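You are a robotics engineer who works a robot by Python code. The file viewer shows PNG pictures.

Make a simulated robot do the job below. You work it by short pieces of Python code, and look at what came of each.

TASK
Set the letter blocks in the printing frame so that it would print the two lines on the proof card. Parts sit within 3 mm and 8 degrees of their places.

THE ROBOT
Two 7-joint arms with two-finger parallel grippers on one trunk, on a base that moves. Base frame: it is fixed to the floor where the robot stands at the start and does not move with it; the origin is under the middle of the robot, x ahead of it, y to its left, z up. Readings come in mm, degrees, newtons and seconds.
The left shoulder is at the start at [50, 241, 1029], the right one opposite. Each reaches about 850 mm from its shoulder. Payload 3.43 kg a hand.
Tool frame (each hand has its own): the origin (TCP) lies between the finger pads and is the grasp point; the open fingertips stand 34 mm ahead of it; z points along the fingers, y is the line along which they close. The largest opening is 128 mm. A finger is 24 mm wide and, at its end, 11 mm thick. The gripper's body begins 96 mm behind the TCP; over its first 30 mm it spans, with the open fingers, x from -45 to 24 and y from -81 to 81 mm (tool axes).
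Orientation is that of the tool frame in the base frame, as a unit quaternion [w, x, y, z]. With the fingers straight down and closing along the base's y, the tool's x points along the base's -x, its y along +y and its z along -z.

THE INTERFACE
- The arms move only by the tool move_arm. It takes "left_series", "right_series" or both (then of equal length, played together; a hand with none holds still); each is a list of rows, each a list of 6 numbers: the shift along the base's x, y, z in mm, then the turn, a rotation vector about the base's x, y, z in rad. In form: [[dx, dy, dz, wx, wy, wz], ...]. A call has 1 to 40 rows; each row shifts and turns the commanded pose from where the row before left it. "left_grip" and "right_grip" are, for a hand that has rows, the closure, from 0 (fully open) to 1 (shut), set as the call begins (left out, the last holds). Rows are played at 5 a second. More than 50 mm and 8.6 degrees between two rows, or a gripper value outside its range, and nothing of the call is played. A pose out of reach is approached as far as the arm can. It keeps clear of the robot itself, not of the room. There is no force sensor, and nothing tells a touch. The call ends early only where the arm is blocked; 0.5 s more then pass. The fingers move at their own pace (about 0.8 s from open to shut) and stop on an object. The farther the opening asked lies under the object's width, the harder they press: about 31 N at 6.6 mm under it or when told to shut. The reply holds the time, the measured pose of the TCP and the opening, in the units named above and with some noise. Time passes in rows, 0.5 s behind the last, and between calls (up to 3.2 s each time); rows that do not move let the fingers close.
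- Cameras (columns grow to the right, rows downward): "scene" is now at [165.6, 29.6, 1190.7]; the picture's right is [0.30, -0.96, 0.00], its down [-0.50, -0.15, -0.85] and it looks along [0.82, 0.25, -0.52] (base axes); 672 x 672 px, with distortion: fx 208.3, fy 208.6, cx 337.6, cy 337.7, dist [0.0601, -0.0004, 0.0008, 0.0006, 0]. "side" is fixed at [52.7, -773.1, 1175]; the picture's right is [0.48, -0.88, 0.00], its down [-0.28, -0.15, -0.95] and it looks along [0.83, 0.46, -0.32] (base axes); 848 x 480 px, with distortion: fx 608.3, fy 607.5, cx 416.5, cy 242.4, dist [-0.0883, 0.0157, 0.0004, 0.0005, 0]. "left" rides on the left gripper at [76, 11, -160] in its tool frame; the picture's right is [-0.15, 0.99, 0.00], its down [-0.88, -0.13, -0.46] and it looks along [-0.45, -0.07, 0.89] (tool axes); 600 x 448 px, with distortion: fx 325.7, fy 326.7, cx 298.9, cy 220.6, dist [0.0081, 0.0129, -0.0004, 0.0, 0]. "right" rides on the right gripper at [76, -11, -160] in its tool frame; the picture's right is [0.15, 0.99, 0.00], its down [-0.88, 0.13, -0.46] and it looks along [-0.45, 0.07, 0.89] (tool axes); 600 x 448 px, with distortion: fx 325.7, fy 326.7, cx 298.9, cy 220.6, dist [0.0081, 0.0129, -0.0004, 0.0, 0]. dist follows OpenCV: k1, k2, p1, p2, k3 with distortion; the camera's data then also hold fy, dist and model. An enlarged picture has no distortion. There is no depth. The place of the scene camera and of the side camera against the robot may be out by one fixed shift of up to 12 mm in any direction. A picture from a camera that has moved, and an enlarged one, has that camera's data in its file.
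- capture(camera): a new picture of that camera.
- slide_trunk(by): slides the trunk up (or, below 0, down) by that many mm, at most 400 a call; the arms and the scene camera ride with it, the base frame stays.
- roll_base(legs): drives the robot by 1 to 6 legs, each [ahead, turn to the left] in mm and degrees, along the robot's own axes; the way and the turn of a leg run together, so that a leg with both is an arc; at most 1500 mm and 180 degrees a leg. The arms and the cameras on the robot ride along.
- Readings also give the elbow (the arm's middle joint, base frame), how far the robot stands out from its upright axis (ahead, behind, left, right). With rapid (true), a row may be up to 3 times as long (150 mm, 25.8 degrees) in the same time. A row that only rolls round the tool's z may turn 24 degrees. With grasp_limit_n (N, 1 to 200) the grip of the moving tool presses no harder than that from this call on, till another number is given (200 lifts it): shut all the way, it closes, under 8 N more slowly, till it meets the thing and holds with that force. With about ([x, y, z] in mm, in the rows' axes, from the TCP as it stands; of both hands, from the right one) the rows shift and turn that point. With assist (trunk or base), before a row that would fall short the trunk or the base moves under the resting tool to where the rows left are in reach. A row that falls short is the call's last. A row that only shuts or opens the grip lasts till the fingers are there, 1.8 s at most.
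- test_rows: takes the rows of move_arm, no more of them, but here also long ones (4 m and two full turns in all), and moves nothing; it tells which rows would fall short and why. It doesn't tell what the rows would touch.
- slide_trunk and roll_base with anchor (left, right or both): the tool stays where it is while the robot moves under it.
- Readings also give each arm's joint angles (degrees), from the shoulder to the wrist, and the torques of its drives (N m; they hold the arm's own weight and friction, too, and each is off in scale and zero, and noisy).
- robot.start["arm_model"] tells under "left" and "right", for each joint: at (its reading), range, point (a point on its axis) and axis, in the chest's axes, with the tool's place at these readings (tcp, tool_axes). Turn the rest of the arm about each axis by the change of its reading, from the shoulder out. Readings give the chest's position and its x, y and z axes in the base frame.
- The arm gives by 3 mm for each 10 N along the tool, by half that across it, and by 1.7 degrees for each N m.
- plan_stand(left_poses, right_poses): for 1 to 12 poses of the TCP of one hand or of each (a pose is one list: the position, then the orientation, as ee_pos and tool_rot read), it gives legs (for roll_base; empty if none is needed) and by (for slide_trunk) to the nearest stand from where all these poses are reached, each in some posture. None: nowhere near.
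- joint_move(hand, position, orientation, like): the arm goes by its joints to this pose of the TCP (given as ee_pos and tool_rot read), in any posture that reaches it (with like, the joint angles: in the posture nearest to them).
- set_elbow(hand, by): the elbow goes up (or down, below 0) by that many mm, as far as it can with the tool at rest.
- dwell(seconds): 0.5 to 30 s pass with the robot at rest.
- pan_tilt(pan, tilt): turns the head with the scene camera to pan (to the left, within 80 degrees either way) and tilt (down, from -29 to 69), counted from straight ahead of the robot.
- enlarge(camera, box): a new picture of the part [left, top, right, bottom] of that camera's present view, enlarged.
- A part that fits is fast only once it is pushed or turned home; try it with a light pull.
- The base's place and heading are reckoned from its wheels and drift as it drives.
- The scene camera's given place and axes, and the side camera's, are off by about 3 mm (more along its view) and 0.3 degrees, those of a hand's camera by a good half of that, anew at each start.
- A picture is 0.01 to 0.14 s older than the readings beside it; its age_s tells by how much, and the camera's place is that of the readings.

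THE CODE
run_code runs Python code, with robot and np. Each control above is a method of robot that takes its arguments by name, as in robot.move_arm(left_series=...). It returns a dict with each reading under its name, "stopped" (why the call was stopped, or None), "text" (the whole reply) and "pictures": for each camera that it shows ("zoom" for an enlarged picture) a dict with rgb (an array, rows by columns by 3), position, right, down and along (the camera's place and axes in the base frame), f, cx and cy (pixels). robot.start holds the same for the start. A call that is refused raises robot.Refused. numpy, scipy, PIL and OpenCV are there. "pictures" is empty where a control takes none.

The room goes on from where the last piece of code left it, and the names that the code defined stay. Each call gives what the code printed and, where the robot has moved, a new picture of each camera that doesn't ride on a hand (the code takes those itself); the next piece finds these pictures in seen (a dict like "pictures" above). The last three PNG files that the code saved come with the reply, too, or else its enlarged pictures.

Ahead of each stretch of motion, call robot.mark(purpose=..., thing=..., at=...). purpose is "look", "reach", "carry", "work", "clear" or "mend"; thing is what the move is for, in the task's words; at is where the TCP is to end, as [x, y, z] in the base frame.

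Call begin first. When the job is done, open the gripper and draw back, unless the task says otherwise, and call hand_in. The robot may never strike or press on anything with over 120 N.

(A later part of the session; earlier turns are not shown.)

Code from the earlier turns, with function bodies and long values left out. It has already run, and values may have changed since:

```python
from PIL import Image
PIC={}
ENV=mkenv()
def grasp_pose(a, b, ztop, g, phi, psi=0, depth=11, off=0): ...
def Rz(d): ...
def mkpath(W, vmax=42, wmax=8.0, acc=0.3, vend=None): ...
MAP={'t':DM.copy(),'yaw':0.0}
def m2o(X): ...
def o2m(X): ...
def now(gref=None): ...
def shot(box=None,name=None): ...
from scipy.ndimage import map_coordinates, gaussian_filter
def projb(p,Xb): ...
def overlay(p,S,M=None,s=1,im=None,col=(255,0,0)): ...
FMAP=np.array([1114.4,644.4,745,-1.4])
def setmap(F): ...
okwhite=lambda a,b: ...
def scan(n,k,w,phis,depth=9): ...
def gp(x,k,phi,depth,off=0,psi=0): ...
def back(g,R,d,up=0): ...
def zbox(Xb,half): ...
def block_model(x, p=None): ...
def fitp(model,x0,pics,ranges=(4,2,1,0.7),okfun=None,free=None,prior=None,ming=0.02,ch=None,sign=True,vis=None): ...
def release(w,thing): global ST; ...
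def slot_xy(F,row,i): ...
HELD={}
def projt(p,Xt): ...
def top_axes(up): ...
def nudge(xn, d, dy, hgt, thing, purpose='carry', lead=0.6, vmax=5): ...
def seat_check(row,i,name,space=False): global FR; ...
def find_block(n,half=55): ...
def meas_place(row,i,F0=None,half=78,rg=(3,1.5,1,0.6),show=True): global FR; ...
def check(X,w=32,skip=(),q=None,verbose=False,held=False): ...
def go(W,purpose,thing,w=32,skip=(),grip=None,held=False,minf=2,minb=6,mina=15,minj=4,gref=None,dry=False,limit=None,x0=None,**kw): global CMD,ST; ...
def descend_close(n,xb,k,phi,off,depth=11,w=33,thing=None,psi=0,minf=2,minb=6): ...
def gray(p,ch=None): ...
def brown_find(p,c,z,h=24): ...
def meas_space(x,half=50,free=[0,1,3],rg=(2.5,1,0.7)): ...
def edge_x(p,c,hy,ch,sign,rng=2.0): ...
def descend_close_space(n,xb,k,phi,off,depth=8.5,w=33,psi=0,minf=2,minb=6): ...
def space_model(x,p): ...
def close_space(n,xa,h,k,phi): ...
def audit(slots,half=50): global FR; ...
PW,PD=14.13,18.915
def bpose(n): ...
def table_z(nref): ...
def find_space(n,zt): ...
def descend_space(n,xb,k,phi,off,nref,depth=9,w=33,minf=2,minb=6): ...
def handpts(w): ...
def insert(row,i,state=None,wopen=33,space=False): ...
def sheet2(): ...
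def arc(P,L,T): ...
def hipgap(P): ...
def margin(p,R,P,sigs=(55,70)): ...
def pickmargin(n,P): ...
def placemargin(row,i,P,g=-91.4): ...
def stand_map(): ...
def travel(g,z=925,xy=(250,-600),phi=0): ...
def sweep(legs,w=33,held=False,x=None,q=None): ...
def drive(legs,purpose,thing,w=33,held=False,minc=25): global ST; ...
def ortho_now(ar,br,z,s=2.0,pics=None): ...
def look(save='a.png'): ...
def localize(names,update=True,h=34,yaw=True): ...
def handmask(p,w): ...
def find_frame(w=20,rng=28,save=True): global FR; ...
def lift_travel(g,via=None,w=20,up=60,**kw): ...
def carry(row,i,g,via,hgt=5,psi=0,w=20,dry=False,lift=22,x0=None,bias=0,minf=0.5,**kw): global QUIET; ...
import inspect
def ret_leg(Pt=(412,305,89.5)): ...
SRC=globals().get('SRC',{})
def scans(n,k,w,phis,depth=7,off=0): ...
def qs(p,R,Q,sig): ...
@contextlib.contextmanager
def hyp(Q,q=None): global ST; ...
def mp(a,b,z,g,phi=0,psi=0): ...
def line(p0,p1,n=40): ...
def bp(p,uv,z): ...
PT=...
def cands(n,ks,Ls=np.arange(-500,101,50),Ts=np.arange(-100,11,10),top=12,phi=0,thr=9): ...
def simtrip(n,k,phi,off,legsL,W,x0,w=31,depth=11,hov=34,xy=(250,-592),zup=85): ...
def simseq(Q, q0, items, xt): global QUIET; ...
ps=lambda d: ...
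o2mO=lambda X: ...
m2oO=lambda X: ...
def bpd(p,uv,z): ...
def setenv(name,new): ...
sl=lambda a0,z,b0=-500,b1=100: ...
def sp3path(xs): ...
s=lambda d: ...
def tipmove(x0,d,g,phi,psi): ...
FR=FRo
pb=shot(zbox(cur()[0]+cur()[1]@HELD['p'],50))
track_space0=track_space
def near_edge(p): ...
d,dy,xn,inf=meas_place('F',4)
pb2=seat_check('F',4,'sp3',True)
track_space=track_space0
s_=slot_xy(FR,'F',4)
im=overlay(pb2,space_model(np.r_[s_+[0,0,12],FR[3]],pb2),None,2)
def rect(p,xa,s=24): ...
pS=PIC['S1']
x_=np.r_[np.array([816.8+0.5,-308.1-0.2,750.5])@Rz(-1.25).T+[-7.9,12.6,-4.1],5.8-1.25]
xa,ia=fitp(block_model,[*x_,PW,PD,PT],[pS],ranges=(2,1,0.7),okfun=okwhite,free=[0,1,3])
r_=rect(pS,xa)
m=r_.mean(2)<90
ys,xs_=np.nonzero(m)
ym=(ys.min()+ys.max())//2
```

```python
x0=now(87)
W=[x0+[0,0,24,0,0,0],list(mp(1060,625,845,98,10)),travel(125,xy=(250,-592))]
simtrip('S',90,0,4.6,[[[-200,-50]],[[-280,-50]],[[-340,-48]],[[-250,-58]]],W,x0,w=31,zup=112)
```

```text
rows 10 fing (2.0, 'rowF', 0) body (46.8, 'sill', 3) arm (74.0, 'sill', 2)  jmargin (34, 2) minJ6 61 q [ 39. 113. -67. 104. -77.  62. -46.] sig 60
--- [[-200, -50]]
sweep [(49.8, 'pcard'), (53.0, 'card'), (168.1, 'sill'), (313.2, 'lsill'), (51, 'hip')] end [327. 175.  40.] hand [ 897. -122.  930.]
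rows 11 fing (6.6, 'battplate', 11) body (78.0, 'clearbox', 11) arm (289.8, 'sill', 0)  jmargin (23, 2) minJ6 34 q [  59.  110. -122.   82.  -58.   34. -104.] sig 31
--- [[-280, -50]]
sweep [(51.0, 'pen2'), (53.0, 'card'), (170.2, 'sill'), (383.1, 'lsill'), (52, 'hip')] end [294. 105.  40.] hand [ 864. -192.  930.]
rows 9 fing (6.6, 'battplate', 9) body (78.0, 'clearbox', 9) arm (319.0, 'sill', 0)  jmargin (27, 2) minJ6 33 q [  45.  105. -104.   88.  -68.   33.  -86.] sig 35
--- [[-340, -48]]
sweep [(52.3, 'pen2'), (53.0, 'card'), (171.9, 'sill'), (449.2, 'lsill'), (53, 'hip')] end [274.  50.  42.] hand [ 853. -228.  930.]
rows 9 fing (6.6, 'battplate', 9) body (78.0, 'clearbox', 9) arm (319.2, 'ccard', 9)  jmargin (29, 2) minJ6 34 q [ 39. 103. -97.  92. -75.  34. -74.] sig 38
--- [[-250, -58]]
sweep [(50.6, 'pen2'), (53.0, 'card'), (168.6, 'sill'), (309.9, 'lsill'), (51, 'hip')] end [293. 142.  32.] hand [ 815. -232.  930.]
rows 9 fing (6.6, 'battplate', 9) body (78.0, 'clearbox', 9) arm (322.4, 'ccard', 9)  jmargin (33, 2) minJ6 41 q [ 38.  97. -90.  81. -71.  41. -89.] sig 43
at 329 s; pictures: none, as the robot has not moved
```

```python
W=[x0+[0,0,24,0,0,0],list(mp(1060,625,845,100,10)),travel(135,xy=(250,-592))]
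go(W,'reach','letter block S',x0=x0,minf=0.5,w=31)
drive([[-250,-58]],'reach','letter block S')
p=look();F=localize(['S','T3'],update=False)
```

```text
rows 11 fing (2.0, 'rowF', 0) body (46.7, 'sill', 3) arm (74.1, 'sill', 2)  jmargin (33, 6) minJ6 61 q [ 39. 113. -67. 104. -77.  62. -56.] sig 60
  t 331.1 err [-1.1  0.1  1.6 -0.1  0.1  0. ] w 31.1 q [ 43. 113. -69. 104. -78.  64. -55.] sig 62  
sweep [(51.1, 'pcard'), (56.7, 'card'), (170.0, 'sill'), (310.6, 'lsill'), (51, 'hip')] end [293. 141.  32.] hand [ 815. -231.  931.]
drove t 334.1 None [] stand [294.6 141.7  33.3]
[ 798. -245.  927.] [78.7  0.1  0.1]
map [-17.3 -11.   -4.6] -0.68 stand [290.2 140.5  32.4] resid {'S': [0.0, 0.0], 'T3': [-0.0, -0.0]}
at 334 s; pictures: scene, side, a.png
```

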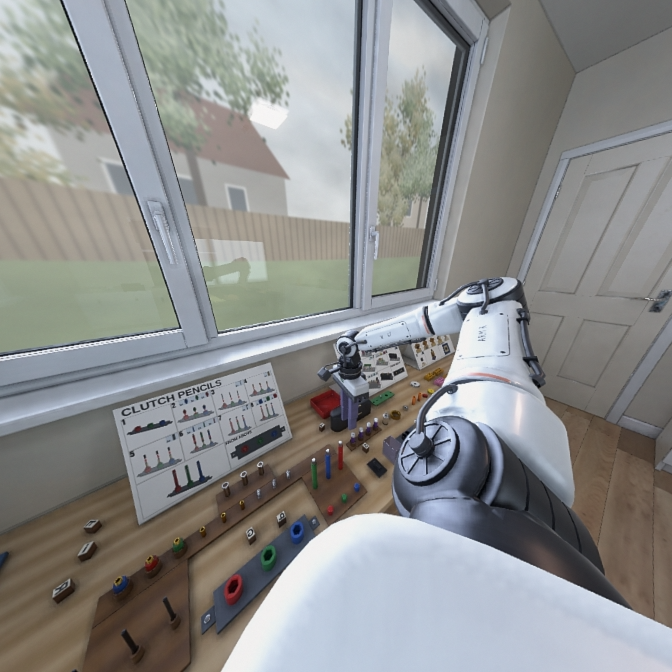

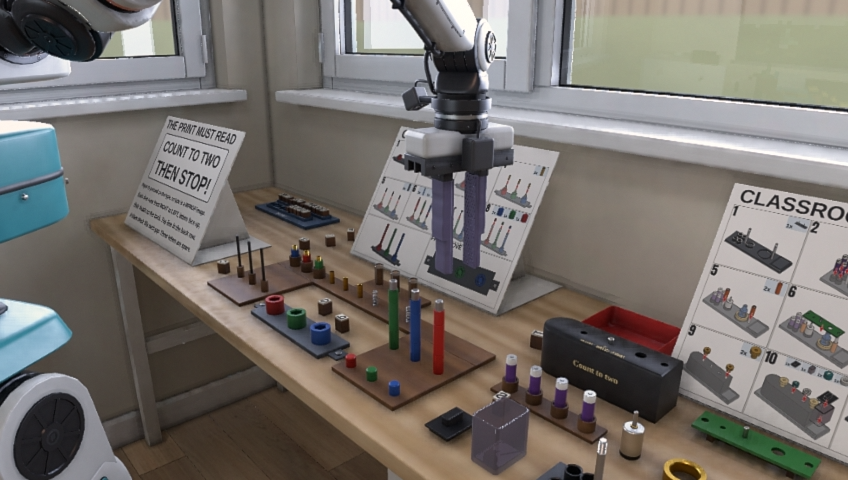

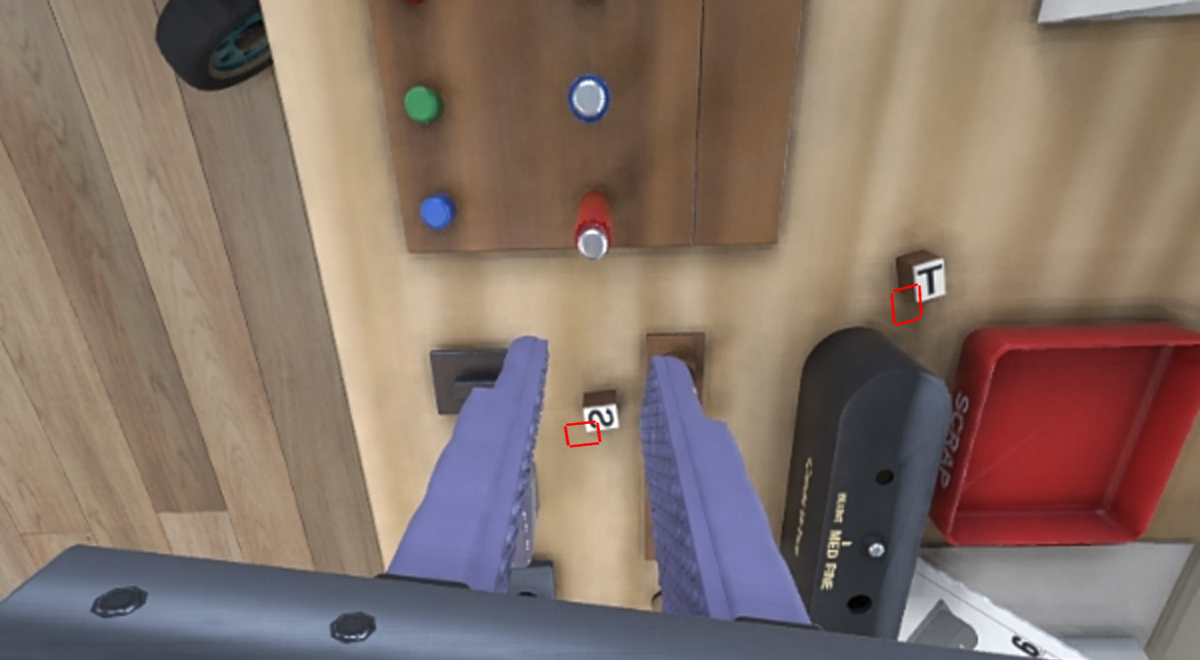

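```python
xb=bpose('S');g,R=gp(xb,90,0,11,4.6);xt=now(79)
v=back(g,R,105);v[:2]+=0.15*(xt[:2]-g[:2]);v[3]+=0.15*(xt[3]-g[3])
go([v,back(g,R,46)],'reach','letter block S',w=31,x0=xt,minf=10)
xb,p=find_block('S');p2=shot(zbox(xb[:3]+[15,0,0],80))
cyl=lambda c,r,z: np.array([m2o([c[0]+r*np.cos(t),c[1]+r*np.sin(t),z]) for t in np.linspace(0,6.28,30)])
im=overlay(p2,np.vstack([cyl((862,bb),r,z) for bb in (-285.5,-325.2) for r,z in((8,783),(12,748))]),None,1)
Image.fromarray(np.hstack([p['rgb'][:447],im[:447]])).save('a.png')
```

```text
rows 7 fing (13.2, 'batt0', 7) body (105.2, 'pen2', 7) arm (335.6, 'sill', 7)  jmargin (34, 2) minJ6 47 q [ 43. 104. -89.  86. -72.  47. -88.] sig 47
  t 336.6 err [ 1.9 -0.  -0.4 -0.1 -0.1  0. ] w 31.1 q [ 41. 103. -88.  86. -72.  46. -88.] sig 47  
found S [ 795.86 -329.    746.62    4.81] vs map [ 0.1 -0.1  0.7 -0.3] 60 0.004
at 337 s; pictures: scene, side, a.png
```

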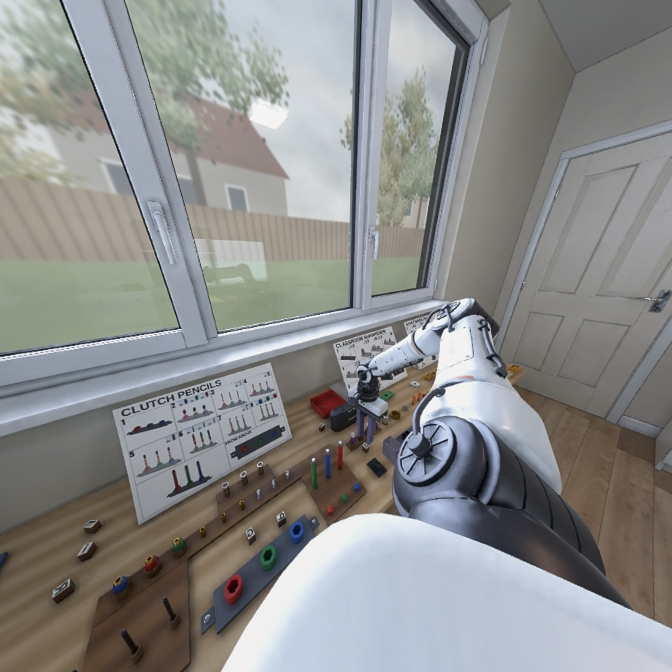

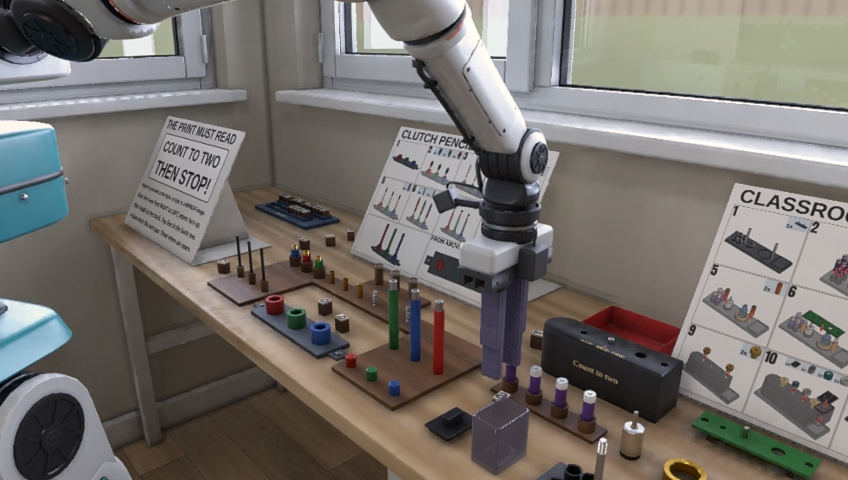

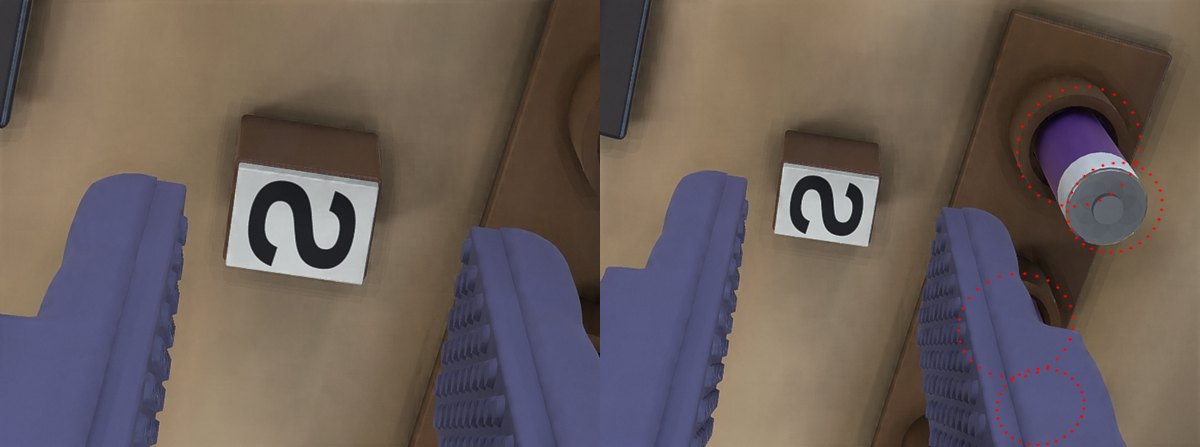

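```python
ok=descend_close('S',xb,90,0,4.6,w=31);print(ok);assert ok
x0=now(95)
W=[x0+[-1,0,60,0,0,0],x0+[-2,12,125,-12,0,0],travel(55,xy=(250,-592))]
X=go(W,'carry','',w=20,skip=['S'],held=True,x0=x0,dry='silent');o=check(X,20,['S'],held=True)
legs=ret_leg((411,335,89.5));sweep(legs,20,True,x=X[-1],q=o[-1])
```

```text
rows 5 fing (7.2, 'batt0', 4) body (78.7, 'clearbox', 5) arm (322.6, 'ccard', 5)  jmargin (44, 2) minJ6 41 q [ 39.  98. -92.  81. -70.  41. -90.] sig 43
  t 337.9 err [-1.2  0.6 -0.3  0.2 -0.2 -0. ] w 31.1 q [ 39.  98. -92.  81. -69.  40. -90.] sig 42  
block [ 796.22 -328.02  745.37    4.73   14.13   18.92    2.  ] 60 0.008 in tool [-4.47  1.56 23.94]
closed, width 19.3
held at [-4.5  -0.41 24.03] 0.07 foot (-0.3, 0.14) (-0.15, 0.17)
True
rows 11 fing (10.3, 'battplate', 0) body (78.3, 'clearbox', 0) arm (324.7, 'ccard', 0) ('held', (17.4, 'battplate', 0)) jmargin (32, 2) minJ6 40 q [ 38. 114. -66. 104. -76.  61. -32.] sig 59
leg 250.0 57.2 ends [405. 350.  90.]
sweep [(34.6, 'pen2'), (46.6, 'card'), (171.4, 'card'), (314.9, 'lsill'), (57, 'hip')] end [405. 350.  90.] hand [999. 595. 930.]
at 339 s; pictures: scene, side, a.png
```

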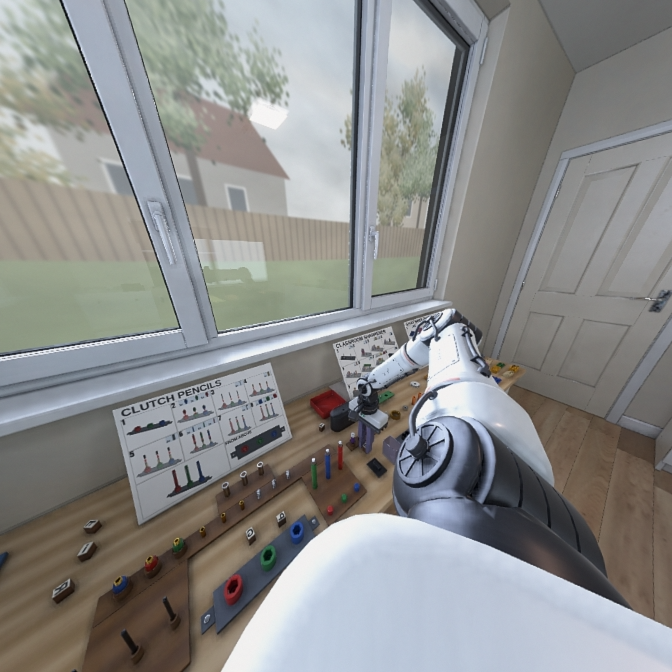

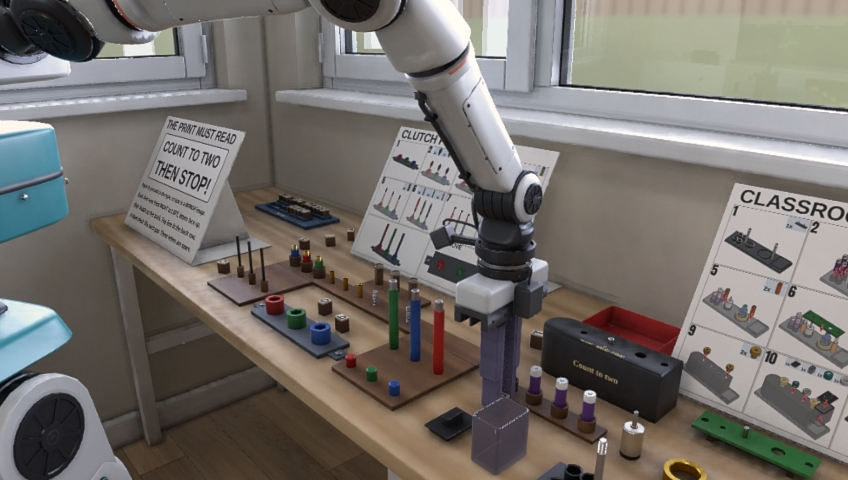

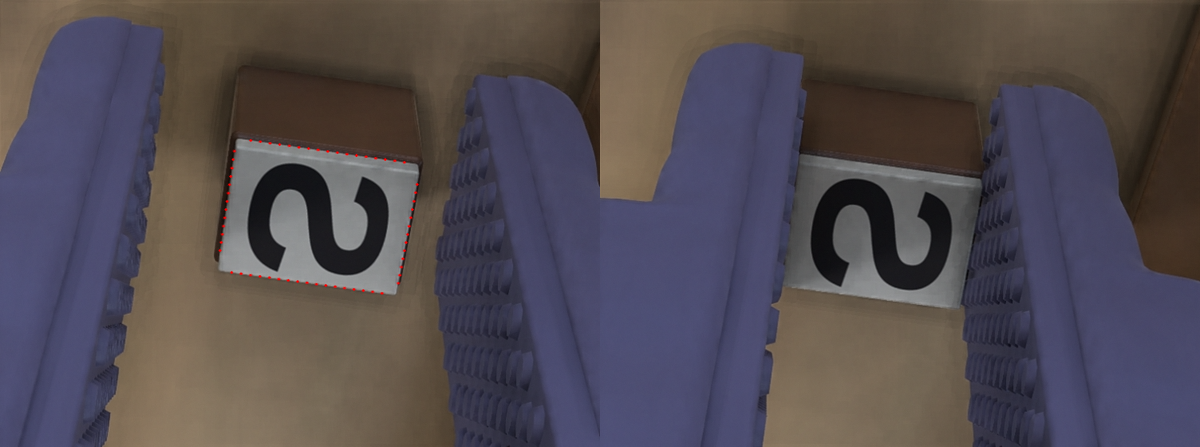

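```python
go(W,'carry','letter block S',w=20,skip=['S'],held=True,x0=x0)
drive([[250,57.0]],'carry','letter block S',w=20,held=True)
src=inspect.getsource(find_frame).replace("for v in (-85,-10)]","for v in FV]");SRC['find_frame']=src;FV=(-85,-10,40);exec(src)
find_frame();FR[2]=740.5;setmap(FR);Image.open('a.png').save('b.png')
carry('F',5,FR[3]+90,[list(mp(1052,635,850,96))],lift=0,x0=now(110),hgt=6,bias=1)
st=meas_place('F',5)
```

```text
rows 11 fing (10.3, 'battplate', 0) body (78.3, 'clearbox', 0) arm (324.7, 'ccard', 0) ('held', (17.4, 'battplate', 0)) jmargin (32, 2) minJ6 40 q [ 38. 114. -66. 104. -76.  61. -32.] sig 59
  t 341.2 err [-0.4  2.7  1.  -0.1 -0.1  0.1] w 19.3 q [ 39. 114. -67. 104. -77.  62. -32.] sig 60  
sweep [(35.6, 'pen2'), (46.9, 'card'), (171.8, 'card'), (315.0, 'lsill'), (57, 'hip')] end [405. 350.  89.] hand [998. 594. 931.]
drove t 344.2 None [] stand [405.8 347.7  89.1]
coarse -4.0 -10.0 blue px 13059 frame [1101.46  610.06  742.55   -2.54] vs odometry [ -3.2 -10.    2.2  -0.5] 146 0.054
stand [411.2 352.1  89.5]
rows 13 fing (6.6, 'set_F4', 13) body (43.1, 'sill', 9) arm (65.6, 'sill', 13) ('held', (6.0, 'rowF', 13)) jmargin (33, 2) minJ6 59 q [ 36.  84. -67.  62. -79.  60. -25.] sig 65
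  t 347.8 err [ 0.7  1.1 -0.9 -0.  -0.2  0.1] w 19.3 q [ 34.  84. -66.  62. -79.  60. -25.] sig 65  
frame [1100.89  612.73  741.2    -2.51] 117 0.027 | hand [-4.39 -0.41 23.91] slip [ 0.11  0.   -0.12] 0.1 foot (-0.1, 0.78) | OFF [ 1.16 -0.12  4.55] yaw -0.07 tilt [-0.16  0.11]
at 348 s; pictures: scene, side, b.png, a.png
```

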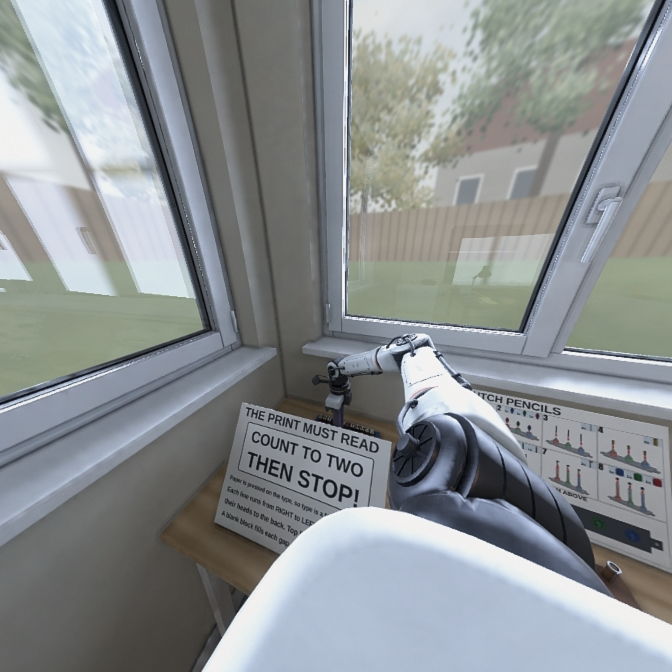

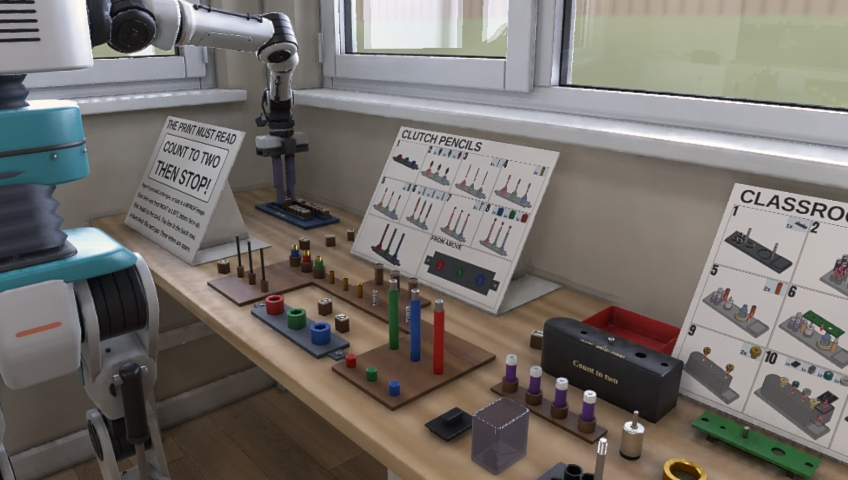

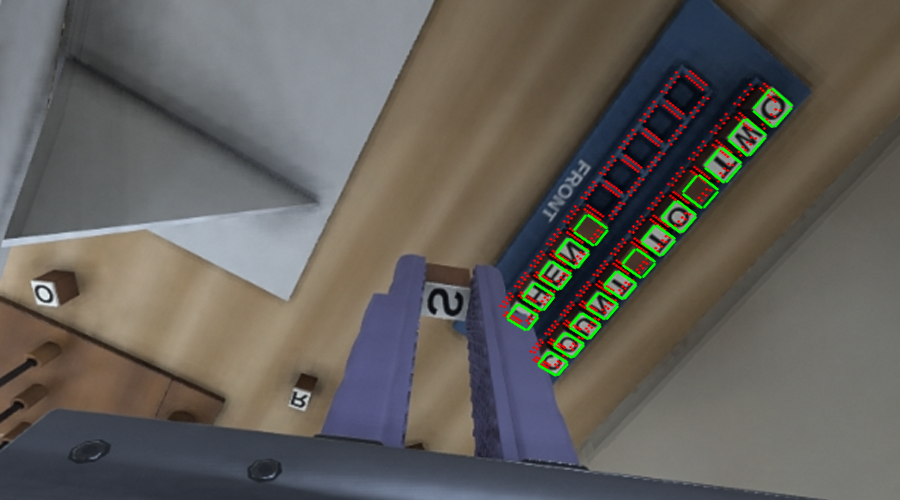

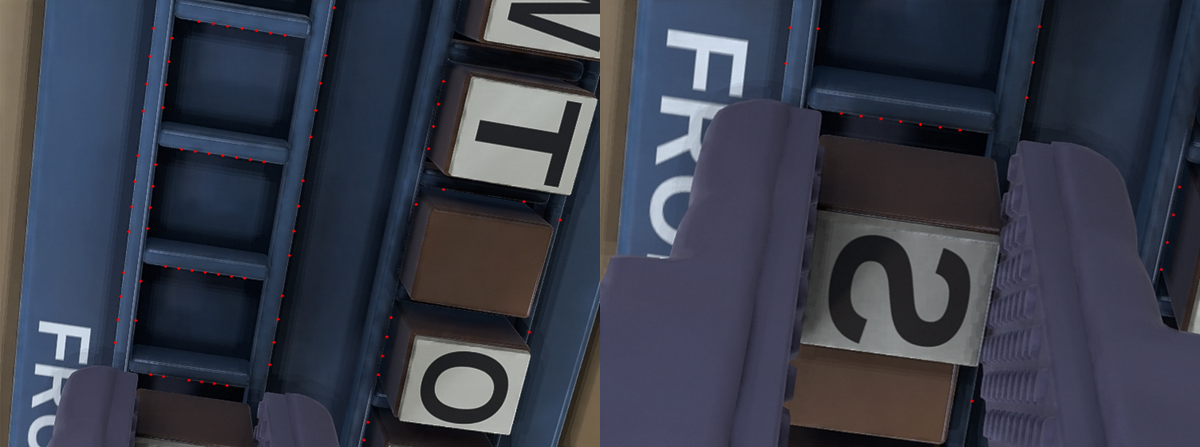

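```python
r=insert('F',5,st,wopen=31);print(r)
scan('T3',90,31,[0,5]);scan('T3',-90,31,[0,-5])
cands('T3',(90,-90),top=14)
```

```text
frame [1100.24  611.7   740.51   -2.56] 113 0.024 | hand [-4.45 -0.42 23.96] slip [-0.06 -0.01  0.05] 0.09 foot (-0.05, 0.96) | OFF [0.1  0.27 1.72] yaw -0.08 tilt [-0.13  0.15]
frame [1101.09  613.32  741.37   -2.6 ] 100 0.023 | hand [-4.4  -0.41 23.93] slip [ 0.05  0.01 -0.03] 0.1 foot (-0.1, 1.05) | OFF [-0.44 -0.29 -2.31] yaw -0.06 tilt [-0.    0.04]
frame [1101.08  611.49  740.4    -2.54] 105 0.028 | hand [-4.45 -0.42 23.96] slip [-0.05 -0.01  0.04] 0.1 foot (0.1, 0.48) | OFF [-0.47 -0.01 -8.21] yaw -0.07 tilt [-0.02  0.13]
opened 31.0
seated S offset [-0.57  0.26 15.79] yaw 0.51 60 0.028
True
T3 195 0 [((7.7, 'cover2'), (75.0, 'cover')), ((10.9, 'cover2'), (105.0, 'cover')), ((12.0, 'cover2'), (130.0, 'pcard'))]
T3 195 5 [((3.9, 'cover2'), (72.4, 'cover')), ((7.4, 'cover2'), (102.3, 'cover2')), ((7.9, 'cover2'), (132.2, 'cover2'))]
T3 15 0 [((5.7, 'cover2'), (71.6, 'pcard')), ((9.1, 'cover2'), (77.7, 'sill')), ((10.4, 'cover2'), (77.6, 'sill'))]
T3 15 -5 [((2.2, 'cover2'), (72.4, 'cover')), ((5.9, 'cover2'), (99.1, 'sill')), ((6.5, 'cover2'), (99.2, 'sill'))]
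(350, -200, -30, [358.0, 161.0, 60.0], [11, 11])
(400, -300, -20, [356.0, 58.0, 70.0], [0, 12])
(400, -250, -30, [345.0, 114.0, 60.0], [4, 12])
(400, -150, -50, [348.0, 221.0, 40.0], [12, 12])
(450, -350, -20, [347.0, 9.0, 70.0], [-6, 16])
(450, -300, -30, [331.0, 66.0, 60.0], [-3, 13])
(450, -200, -50, [327.0, 177.0, 40.0], [10, 22])
(500, -400, -20, [338.0, -39.0, 70.0], [3, 17])
(500, -350, -30, [318.0, 18.0, 60.0], [-5, 14])
(500, -250, -50, [306.0, 133.0, 40.0], [4, 22])
(550, -500, -10, [363.0, -145.0, 80.0], [13, 13])
(550, -450, -20, [329.0, -88.0, 70.0], [11, 18])
(550, -400, -30, [305.0, -29.0, 60.0], [1, 13])
(550, -350, -40, [291.0, 31.0, 50.0], [-8, 23])
at 351 s; pictures: scene, side, a.png
```

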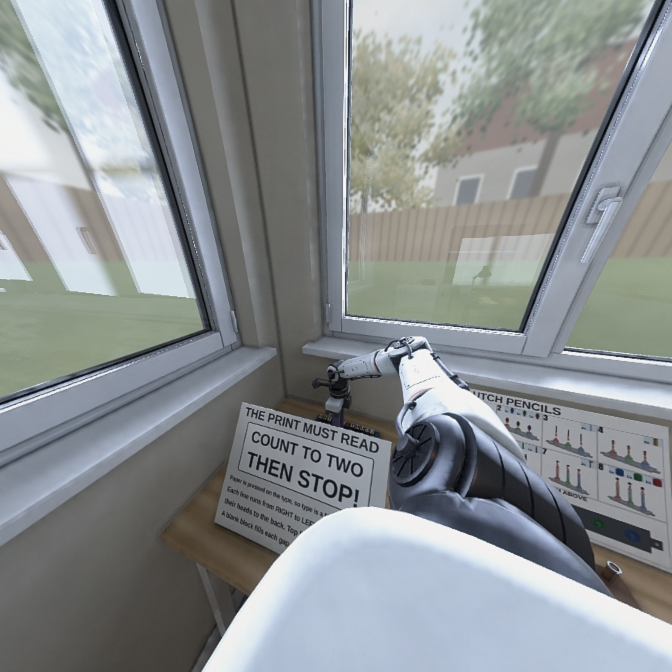

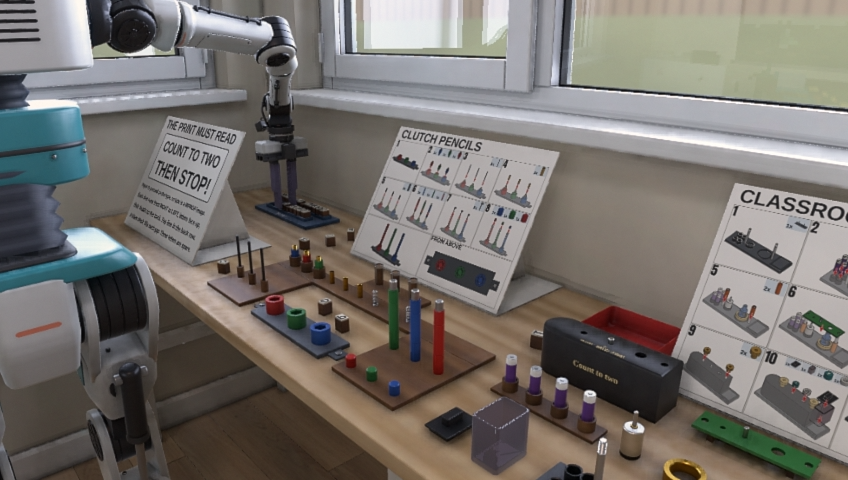

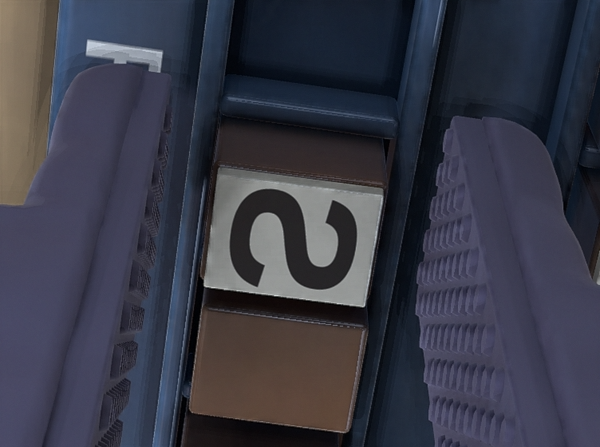

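```python
HELD.clear();x0=now(87)
W=[x0+[0,0,24,0,0,0],list(mp(1060,635,845,80)),travel(60,xy=(250,-592))]
simtrip('T3',-90,0,-1.4,[[[-200,-50]],[[-220,-40]],[[-330,-25]]],W,x0,w=29,zup=112)
W2=[x0+[0,0,24,0,0,0],list(mp(1060,635,845,60)),travel(-45,xy=(250,-592))]
simtrip('T3',90,0,4.6,[[[-150,-50]],[[-200,-30]],[[-170,-42]]],W2,x0,w=29,zup=112)
for Q in [(411,352,89.5),(411,400,89.5)]:
    with hyp(Q,np.array([39,114,-67,104,-77,62,100.])):
        xt=np.array(travel(-35,xy=(250,-592)));s_=slot_xy(FR,'F',6);p_,R_=grasp_pose(*s_[:2],s_[2]+16,FR[3]-90,0,off=-1.4)
        check(mkpath([xt,np.r_[p_+[-40,-10,70],-75,0,0],np.r_[p_,FR[3]-90,0,0]]),20)
```

```text
rows 8 fing (4.5, 'set_F5', 0) body (45.0, 'sill', 3) arm (65.0, 'sill', 0)  jmargin (33, 2) minJ6 58 q [ 34. 114. -65. 104. -75.  60.  19.] sig 57
--- [[-200, -50]]
sweep [(54.3, 'pcard'), (50.5, 'card'), (169.1, 'sill'), (311.9, 'lsill'), (51, 'hip')] end [327. 177.  40.] hand [ 897. -120.  929.]
rows 10 fing (5.1, 'cover2', 8) body (71.8, 'pcard', 10) arm (164.4, 'sill', 10)  jmargin (33, 2) minJ6 56 q [ 32.  83. -75.  47. -62.  56. -22.] sig 51
--- [[-220, -40]]
sweep [(56.8, 'pcard'), (50.5, 'card'), (171.1, 'sill'), (395.6, 'lsill'), (53, 'hip')] end [335. 150.  50.] hand [948. -43. 929.]
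rows 11 fing (5.1, 'cover2', 9) body (71.8, 'pcard', 11) arm (160.3, 'sill', 11)  jmargin (31, 2) minJ6 43 q [  45.   95. -110.   57.  -38.   43.  -28.] sig 27
--- [[-330, -25]]
sweep [(64.1, 'pcard'), (50.5, 'card'), (174.3, 'card'), (498.9, 'lsill'), (56, 'hip')] end [337.  33.  65.] hand [979.   5. 929.]
rows 12 fing (5.1, 'cover2', 10) body (71.8, 'pcard', 12) arm (157.4, 'sill', 12)  jmargin (19, 3) minJ6 34 q [  61.  109. -128.   75.  -46.   34.  -13.] sig 26
rows 21 fing (4.5, 'set_F5', 0) body (40.2, 'sill', 3) arm (65.0, 'sill', 0)  jmargin (32, 2) minJ6 57 q [ 30. 115. -62. 104. -73.  58. 124.] sig 55
--- [[-150, -50]]
sweep [(49.1, 'pcard'), (55.7, 'card'), (168.1, 'sill'), (268.2, 'lsill'), (50, 'hip')] end [348. 221.  40.] hand [918. -76. 929.]
rows 14 fing (4.4, 'cover2', 13) body (72.5, 'cover', 14) arm (165.9, 'sill', 14)  jmargin (19, 7) minJ6 53 q [ 24.  86. -76.  45. -50.  53. 149.] sig 41
--- [[-200, -30]]
sweep [(55.5, 'pcard'), (55.7, 'card'), (173.1, 'sill'), (450.9, 'lsill'), (54, 'hip')] end [358. 161.  60.] hand [995.  77. 929.]
rows 17 fing (4.4, 'cover2', 15) body (72.5, 'cover', 17) arm (160.3, 'sill', 17)  jmargin (1, 3) minJ6 39 q [  69.  107. -146.   60.  -22.   39.  138.] sig 15
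--- [[-170, -42]]
sweep [(51.2, 'pcard'), (55.7, 'card'), (169.8, 'sill'), (336.1, 'lsill'), (52, 'hip')] end [350. 197.  48.] hand [955. -17. 929.]
rows 15 fing (4.4, 'cover2', 14) body (72.5, 'cover', 15) arm (162.4, 'sill', 15)  jmargin (24, 7) minJ6 44 q [  35.   93. -107.   52.  -27.   44.  142.] sig 20
rows 11 fing (1.3, 'set_F5', 10) body (51.2, 'sill', 11) arm (65.7, 'sill', 11)  jmargin (18, 7) minJ6 61 q [ 33.  79. -61.  57. -83.  62. 154.] sig 70
rows 11 fing (1.0, 'set_F5', 10) body (51.2, 'sill', 11) arm (65.0, 'sill', 11)  jmargin (19, 7) minJ6 54 q [ 32.  87. -71.  66. -74.  54. 153.] sig 56
at 351 s; pictures: none, as the robot has not moved
```

```python
W2=[x0+[0,0,24,0,0,0],list(mp(1050,632,850,55)),travel(-42,xy=(250,-592))]
go(W2,'reach','letter block T',x0=x0,minf=0.5,w=31,minb=20,wmax=8.3)
drive([[-170,-45]],'reach','letter block T')
p=look();F=localize(['P','G'],update=False)
```

```text
rows 20 fing (5.4, 'set_F4', 0) body (40.1, 'sill', 3) arm (65.0, 'sill', 0)  jmargin (32, 2) minJ6 57 q [ 30. 115. -62. 104. -73.  58. 121.] sig 55
  t 355.6 err [ 0.7 -0.   0.6  0.3  0.3 -0.1] w 31.0 q [ 31. 115. -63. 104. -73.  58. 120.] sig 55  
sweep [(49.0, 'pcard'), (58.7, 'card'), (170.8, 'sill'), (316.5, 'lsill'), (51, 'hip')] end [346. 199.  45.] hand [940. -47. 930.]
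drove t 358.1 None [] stand [347.5 201.8  45.1]
[917. -68. 927.] [-86.6   0.2  -0.1]
G not seen
map [-20.1  -4.4  -4.5] -1.17 stand [341.4 195.9  45.1] resid {'P': [0.0, 0.0]}
at 358 s; pictures: scene, side, a.png
```

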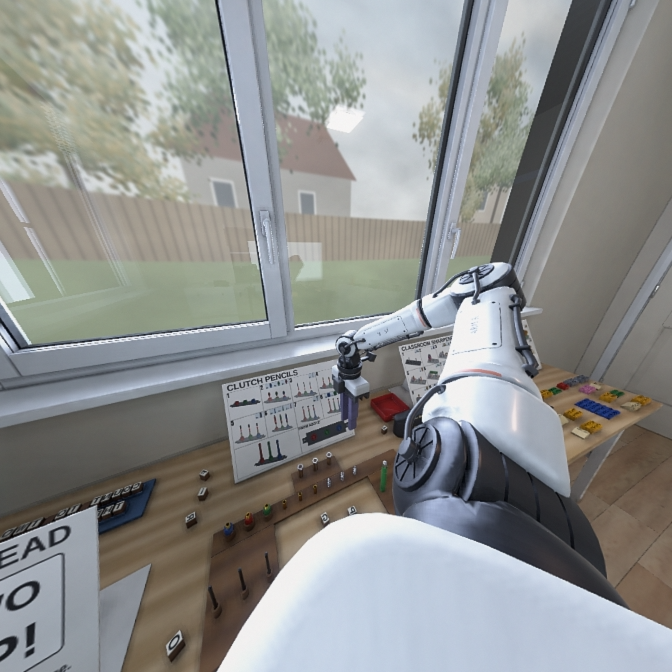

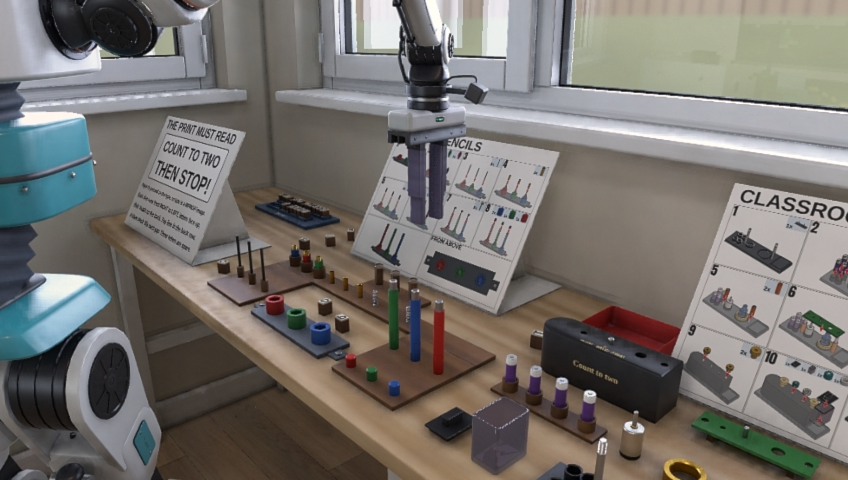

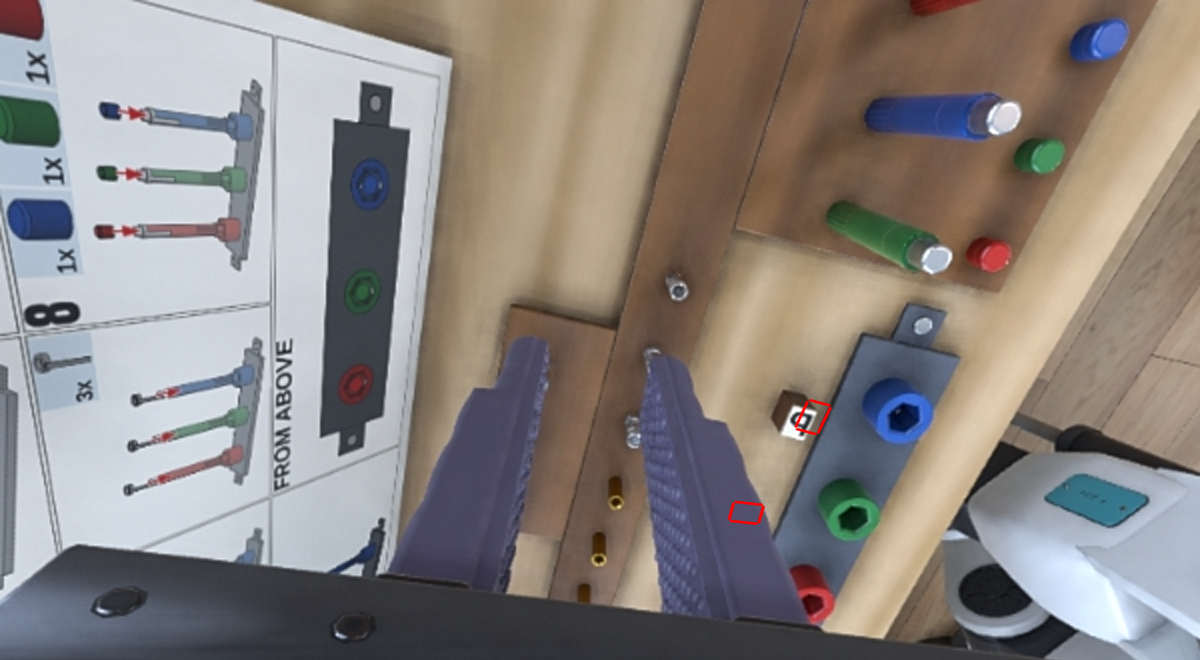

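```python
print('pcard corner',o2m(bpd(p,(226,29.5),724.3))[:2].round(1),'pen1',o2m(bpd(p,(501,58.5),840.4))[:2].round(1))
xb=bpose('T3');g,R=gp(xb,90,0,11,4.6);g[3]-=360;xt=now(-87)
v=back(g,R,112);v[:2]+=0.2*(xt[:2]-g[:2]);v[3]+=0.2*(xt[3]-g[3])
go([v,back(g,R,68)],'reach','letter block T',w=31,x0=xt,minf=8)
xb,p=find_block('T3');p2=shot(zbox(xb[:3]+[-12,-25,20],85));PIC['T3hover']=p2
im=overlay(p2,np.vstack([cyl((965,-295),27,z) for z in (727,797)]),None,2);Image.fromarray(im).save('a.png')
```

```text
pcard corner [1027.1 -121.7] pen1 [ 821.6 -145.3]
rows 14 fing (12.8, 'cover2', 14) body (136.0, 'pcard', 14) arm (174.0, 'sill', 14)  jmargin (20, 7) minJ6 52 q [ 30. 101. -87.  60. -45.  52. 152.] sig 35
  t 361.9 err [-1.9  0.1 -0.6  0.1 -0.2 -0.1] w 31.0 q [ 30. 101. -87.  60. -45.  51. 152.] sig 35  
found T3 [ 967.29 -260.86  746.05  104.07] vs map [ 1.4 -0.6  0.   0.1] 60 0.007
at 362 s; pictures: scene, side, a.png
```

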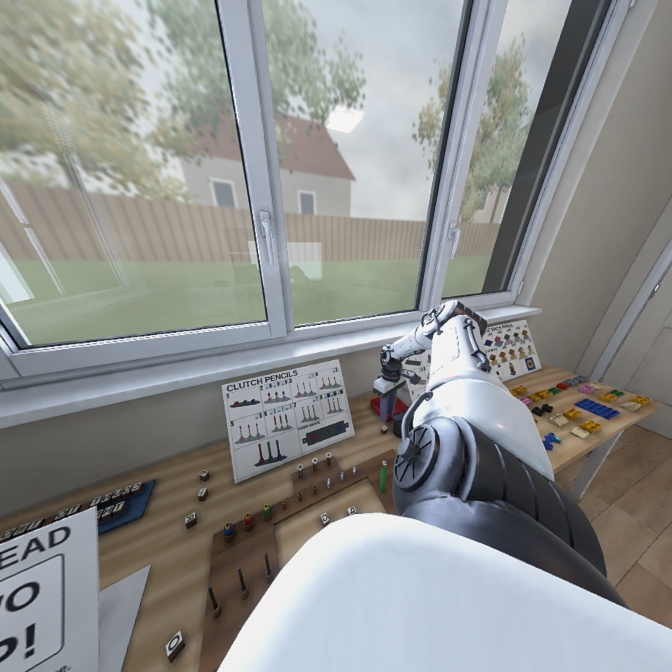

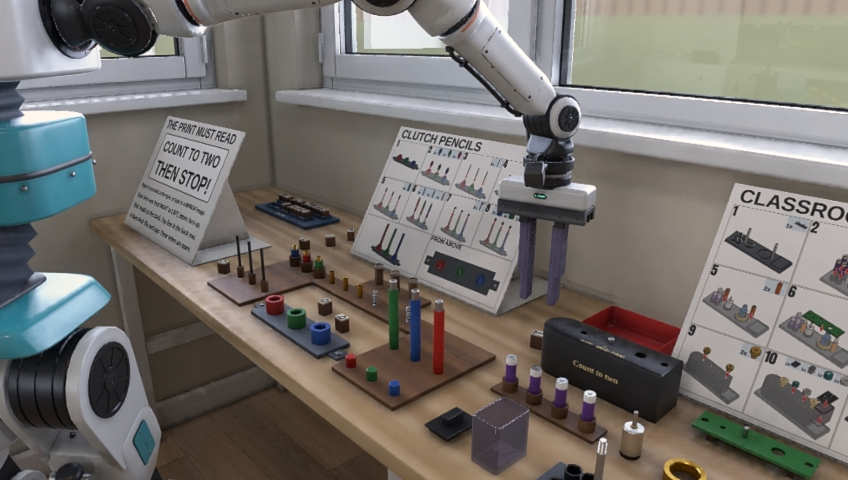

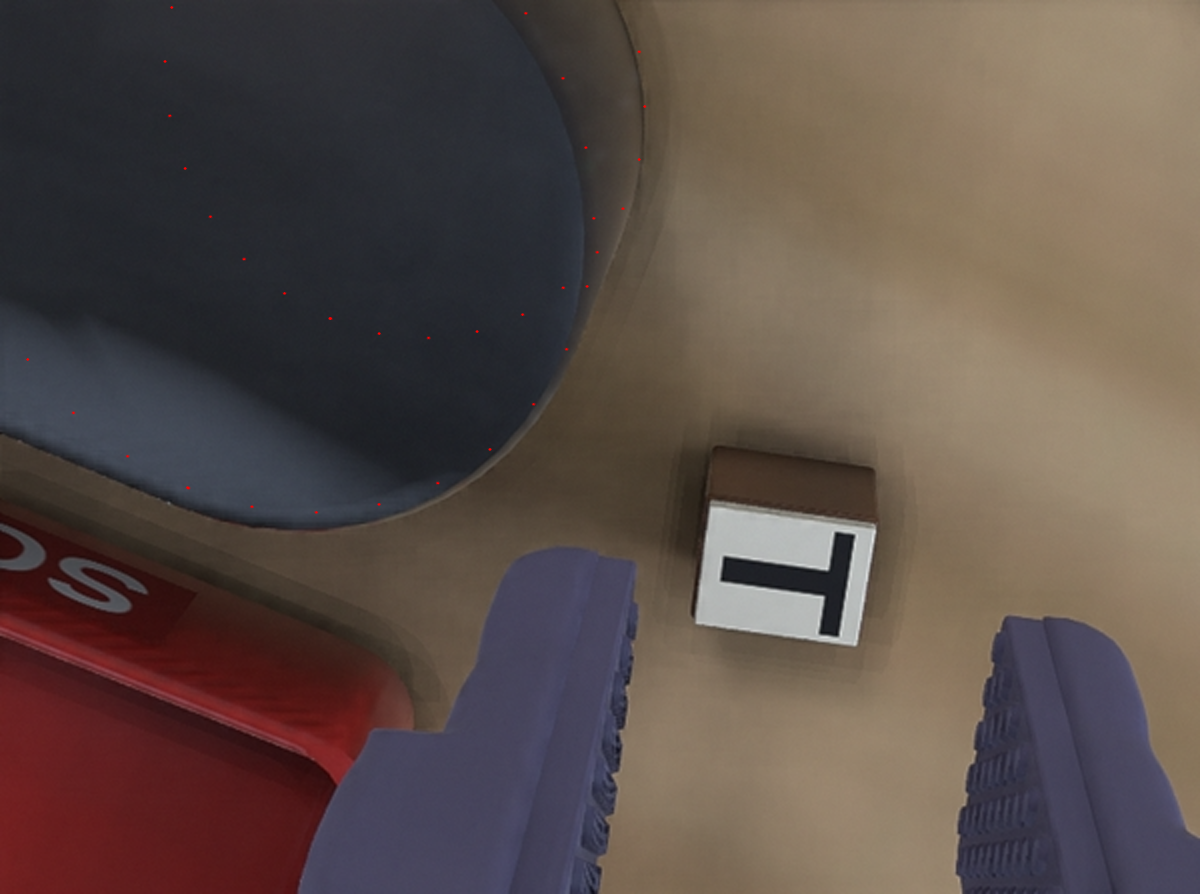

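```python
for i,e in enumerate(ENV):
    if e[0]=='cover2': ENV[i]=('cover2','c',np.array([966.4,-295.3,727.]),27.3,797)
xb2=xb.copy();xb2[:2]+=1.2*np.array([np.cos(np.radians(xb[3])),np.sin(np.radians(xb[3]))])
ok=descend_close('T3',xb2,90,-2,4.6,w=31,minf=4);print(ok);assert ok
x0=now(-166)
W=[x0+[1,1,45,0,0,0],x0+[-2,18,105,8,0,0],travel(-80,xy=(250,-592),phi=-2)]
X=go(W,'carry','',w=20,skip=['T3'],held=True,x0=x0,dry='silent');o=check(X,20,['T3'],held=True)
legs=ret_leg((411,350,89.5));sweep(legs,20,True,x=X[-1],q=o[-1])
Q=arc(stand_map(),*legs[0]);FRo=FR.copy();FR=np.r_[m2o(FMAP[:3]),FMAP[3]+MAP['yaw']]
with hyp(Q,o[-1]):
    xt=np.array(travel(-80+legs[0][1],xy=(250,-592),phi=-2))
    carry('F',6,FR[3]+90,[list(mp(1035,640,855,55,-2))],lift=0,x0=xt,hgt=6,dry=True,bias=1)
FR=FRo
```

```text
rows 6 fing (4.2, 'cover2', 4) body (72.9, 'cover2', 6) arm (154.6, 'sill', 6)  jmargin (19, 7) minJ6 50 q [ 29.  88. -91.  46. -39.  51. 148.] sig 30
  t 363.5 err [ 0.7 -0.2 -0.2  0.   0.2 -0.4] w 31.0 q [ 28.  89. -90.  46. -38.  51. 147.] sig 29  
block [ 968.63 -260.87  745.4   104.11   14.13   18.92    2.  ] 60 0.011 in tool [-4.79 -1.38 23.3 ]
closed, width 18.9
held at [-3.84 -0.48 22.94] 0.07 foot (-0.35, 0.26) (-0.2, 0.25)
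True
rows 16 fing (8.7, 'cover2', 0) body (73.2, 'cover2', 0) arm (155.8, 'sill', 1) ('held', (21.3, 'cover2', 0)) jmargin (19, 7) minJ6 50 q [ 34. 113. -63. 105. -78.  60. 118.] sig 57
leg 178.0 44.4 ends [408. 354.  90.]
sweep [(56.0, 'pcard'), (56.7, 'card'), (170.4, 'card'), (325.0, 'lsill'), (54, 'hip')] end [408. 354.  89.] hand [1002.  599.  929.]
rows 26 fing (3.3, 'set_F5', 26) body (43.1, 'sill', 22) arm (65.8, 'sill', 26) ('held', (4.8, 'rowF', 26)) jmargin (34, 2) minJ6 56 q [ 37.  82. -67.  59. -79.  60. -26.] sig 67
rows 20 fing (23.7, 'set_F5', 20) body (43.1, 'sill', 20) arm (71.9, 'sill', 20) ('held', (11.1, 'set_F5', 20)) jmargin (34, 2) minJ6 56 q [ 38.  85. -66.  63. -79.  61. -25.] sig 67
at 364 s; pictures: scene, side, a.png
```

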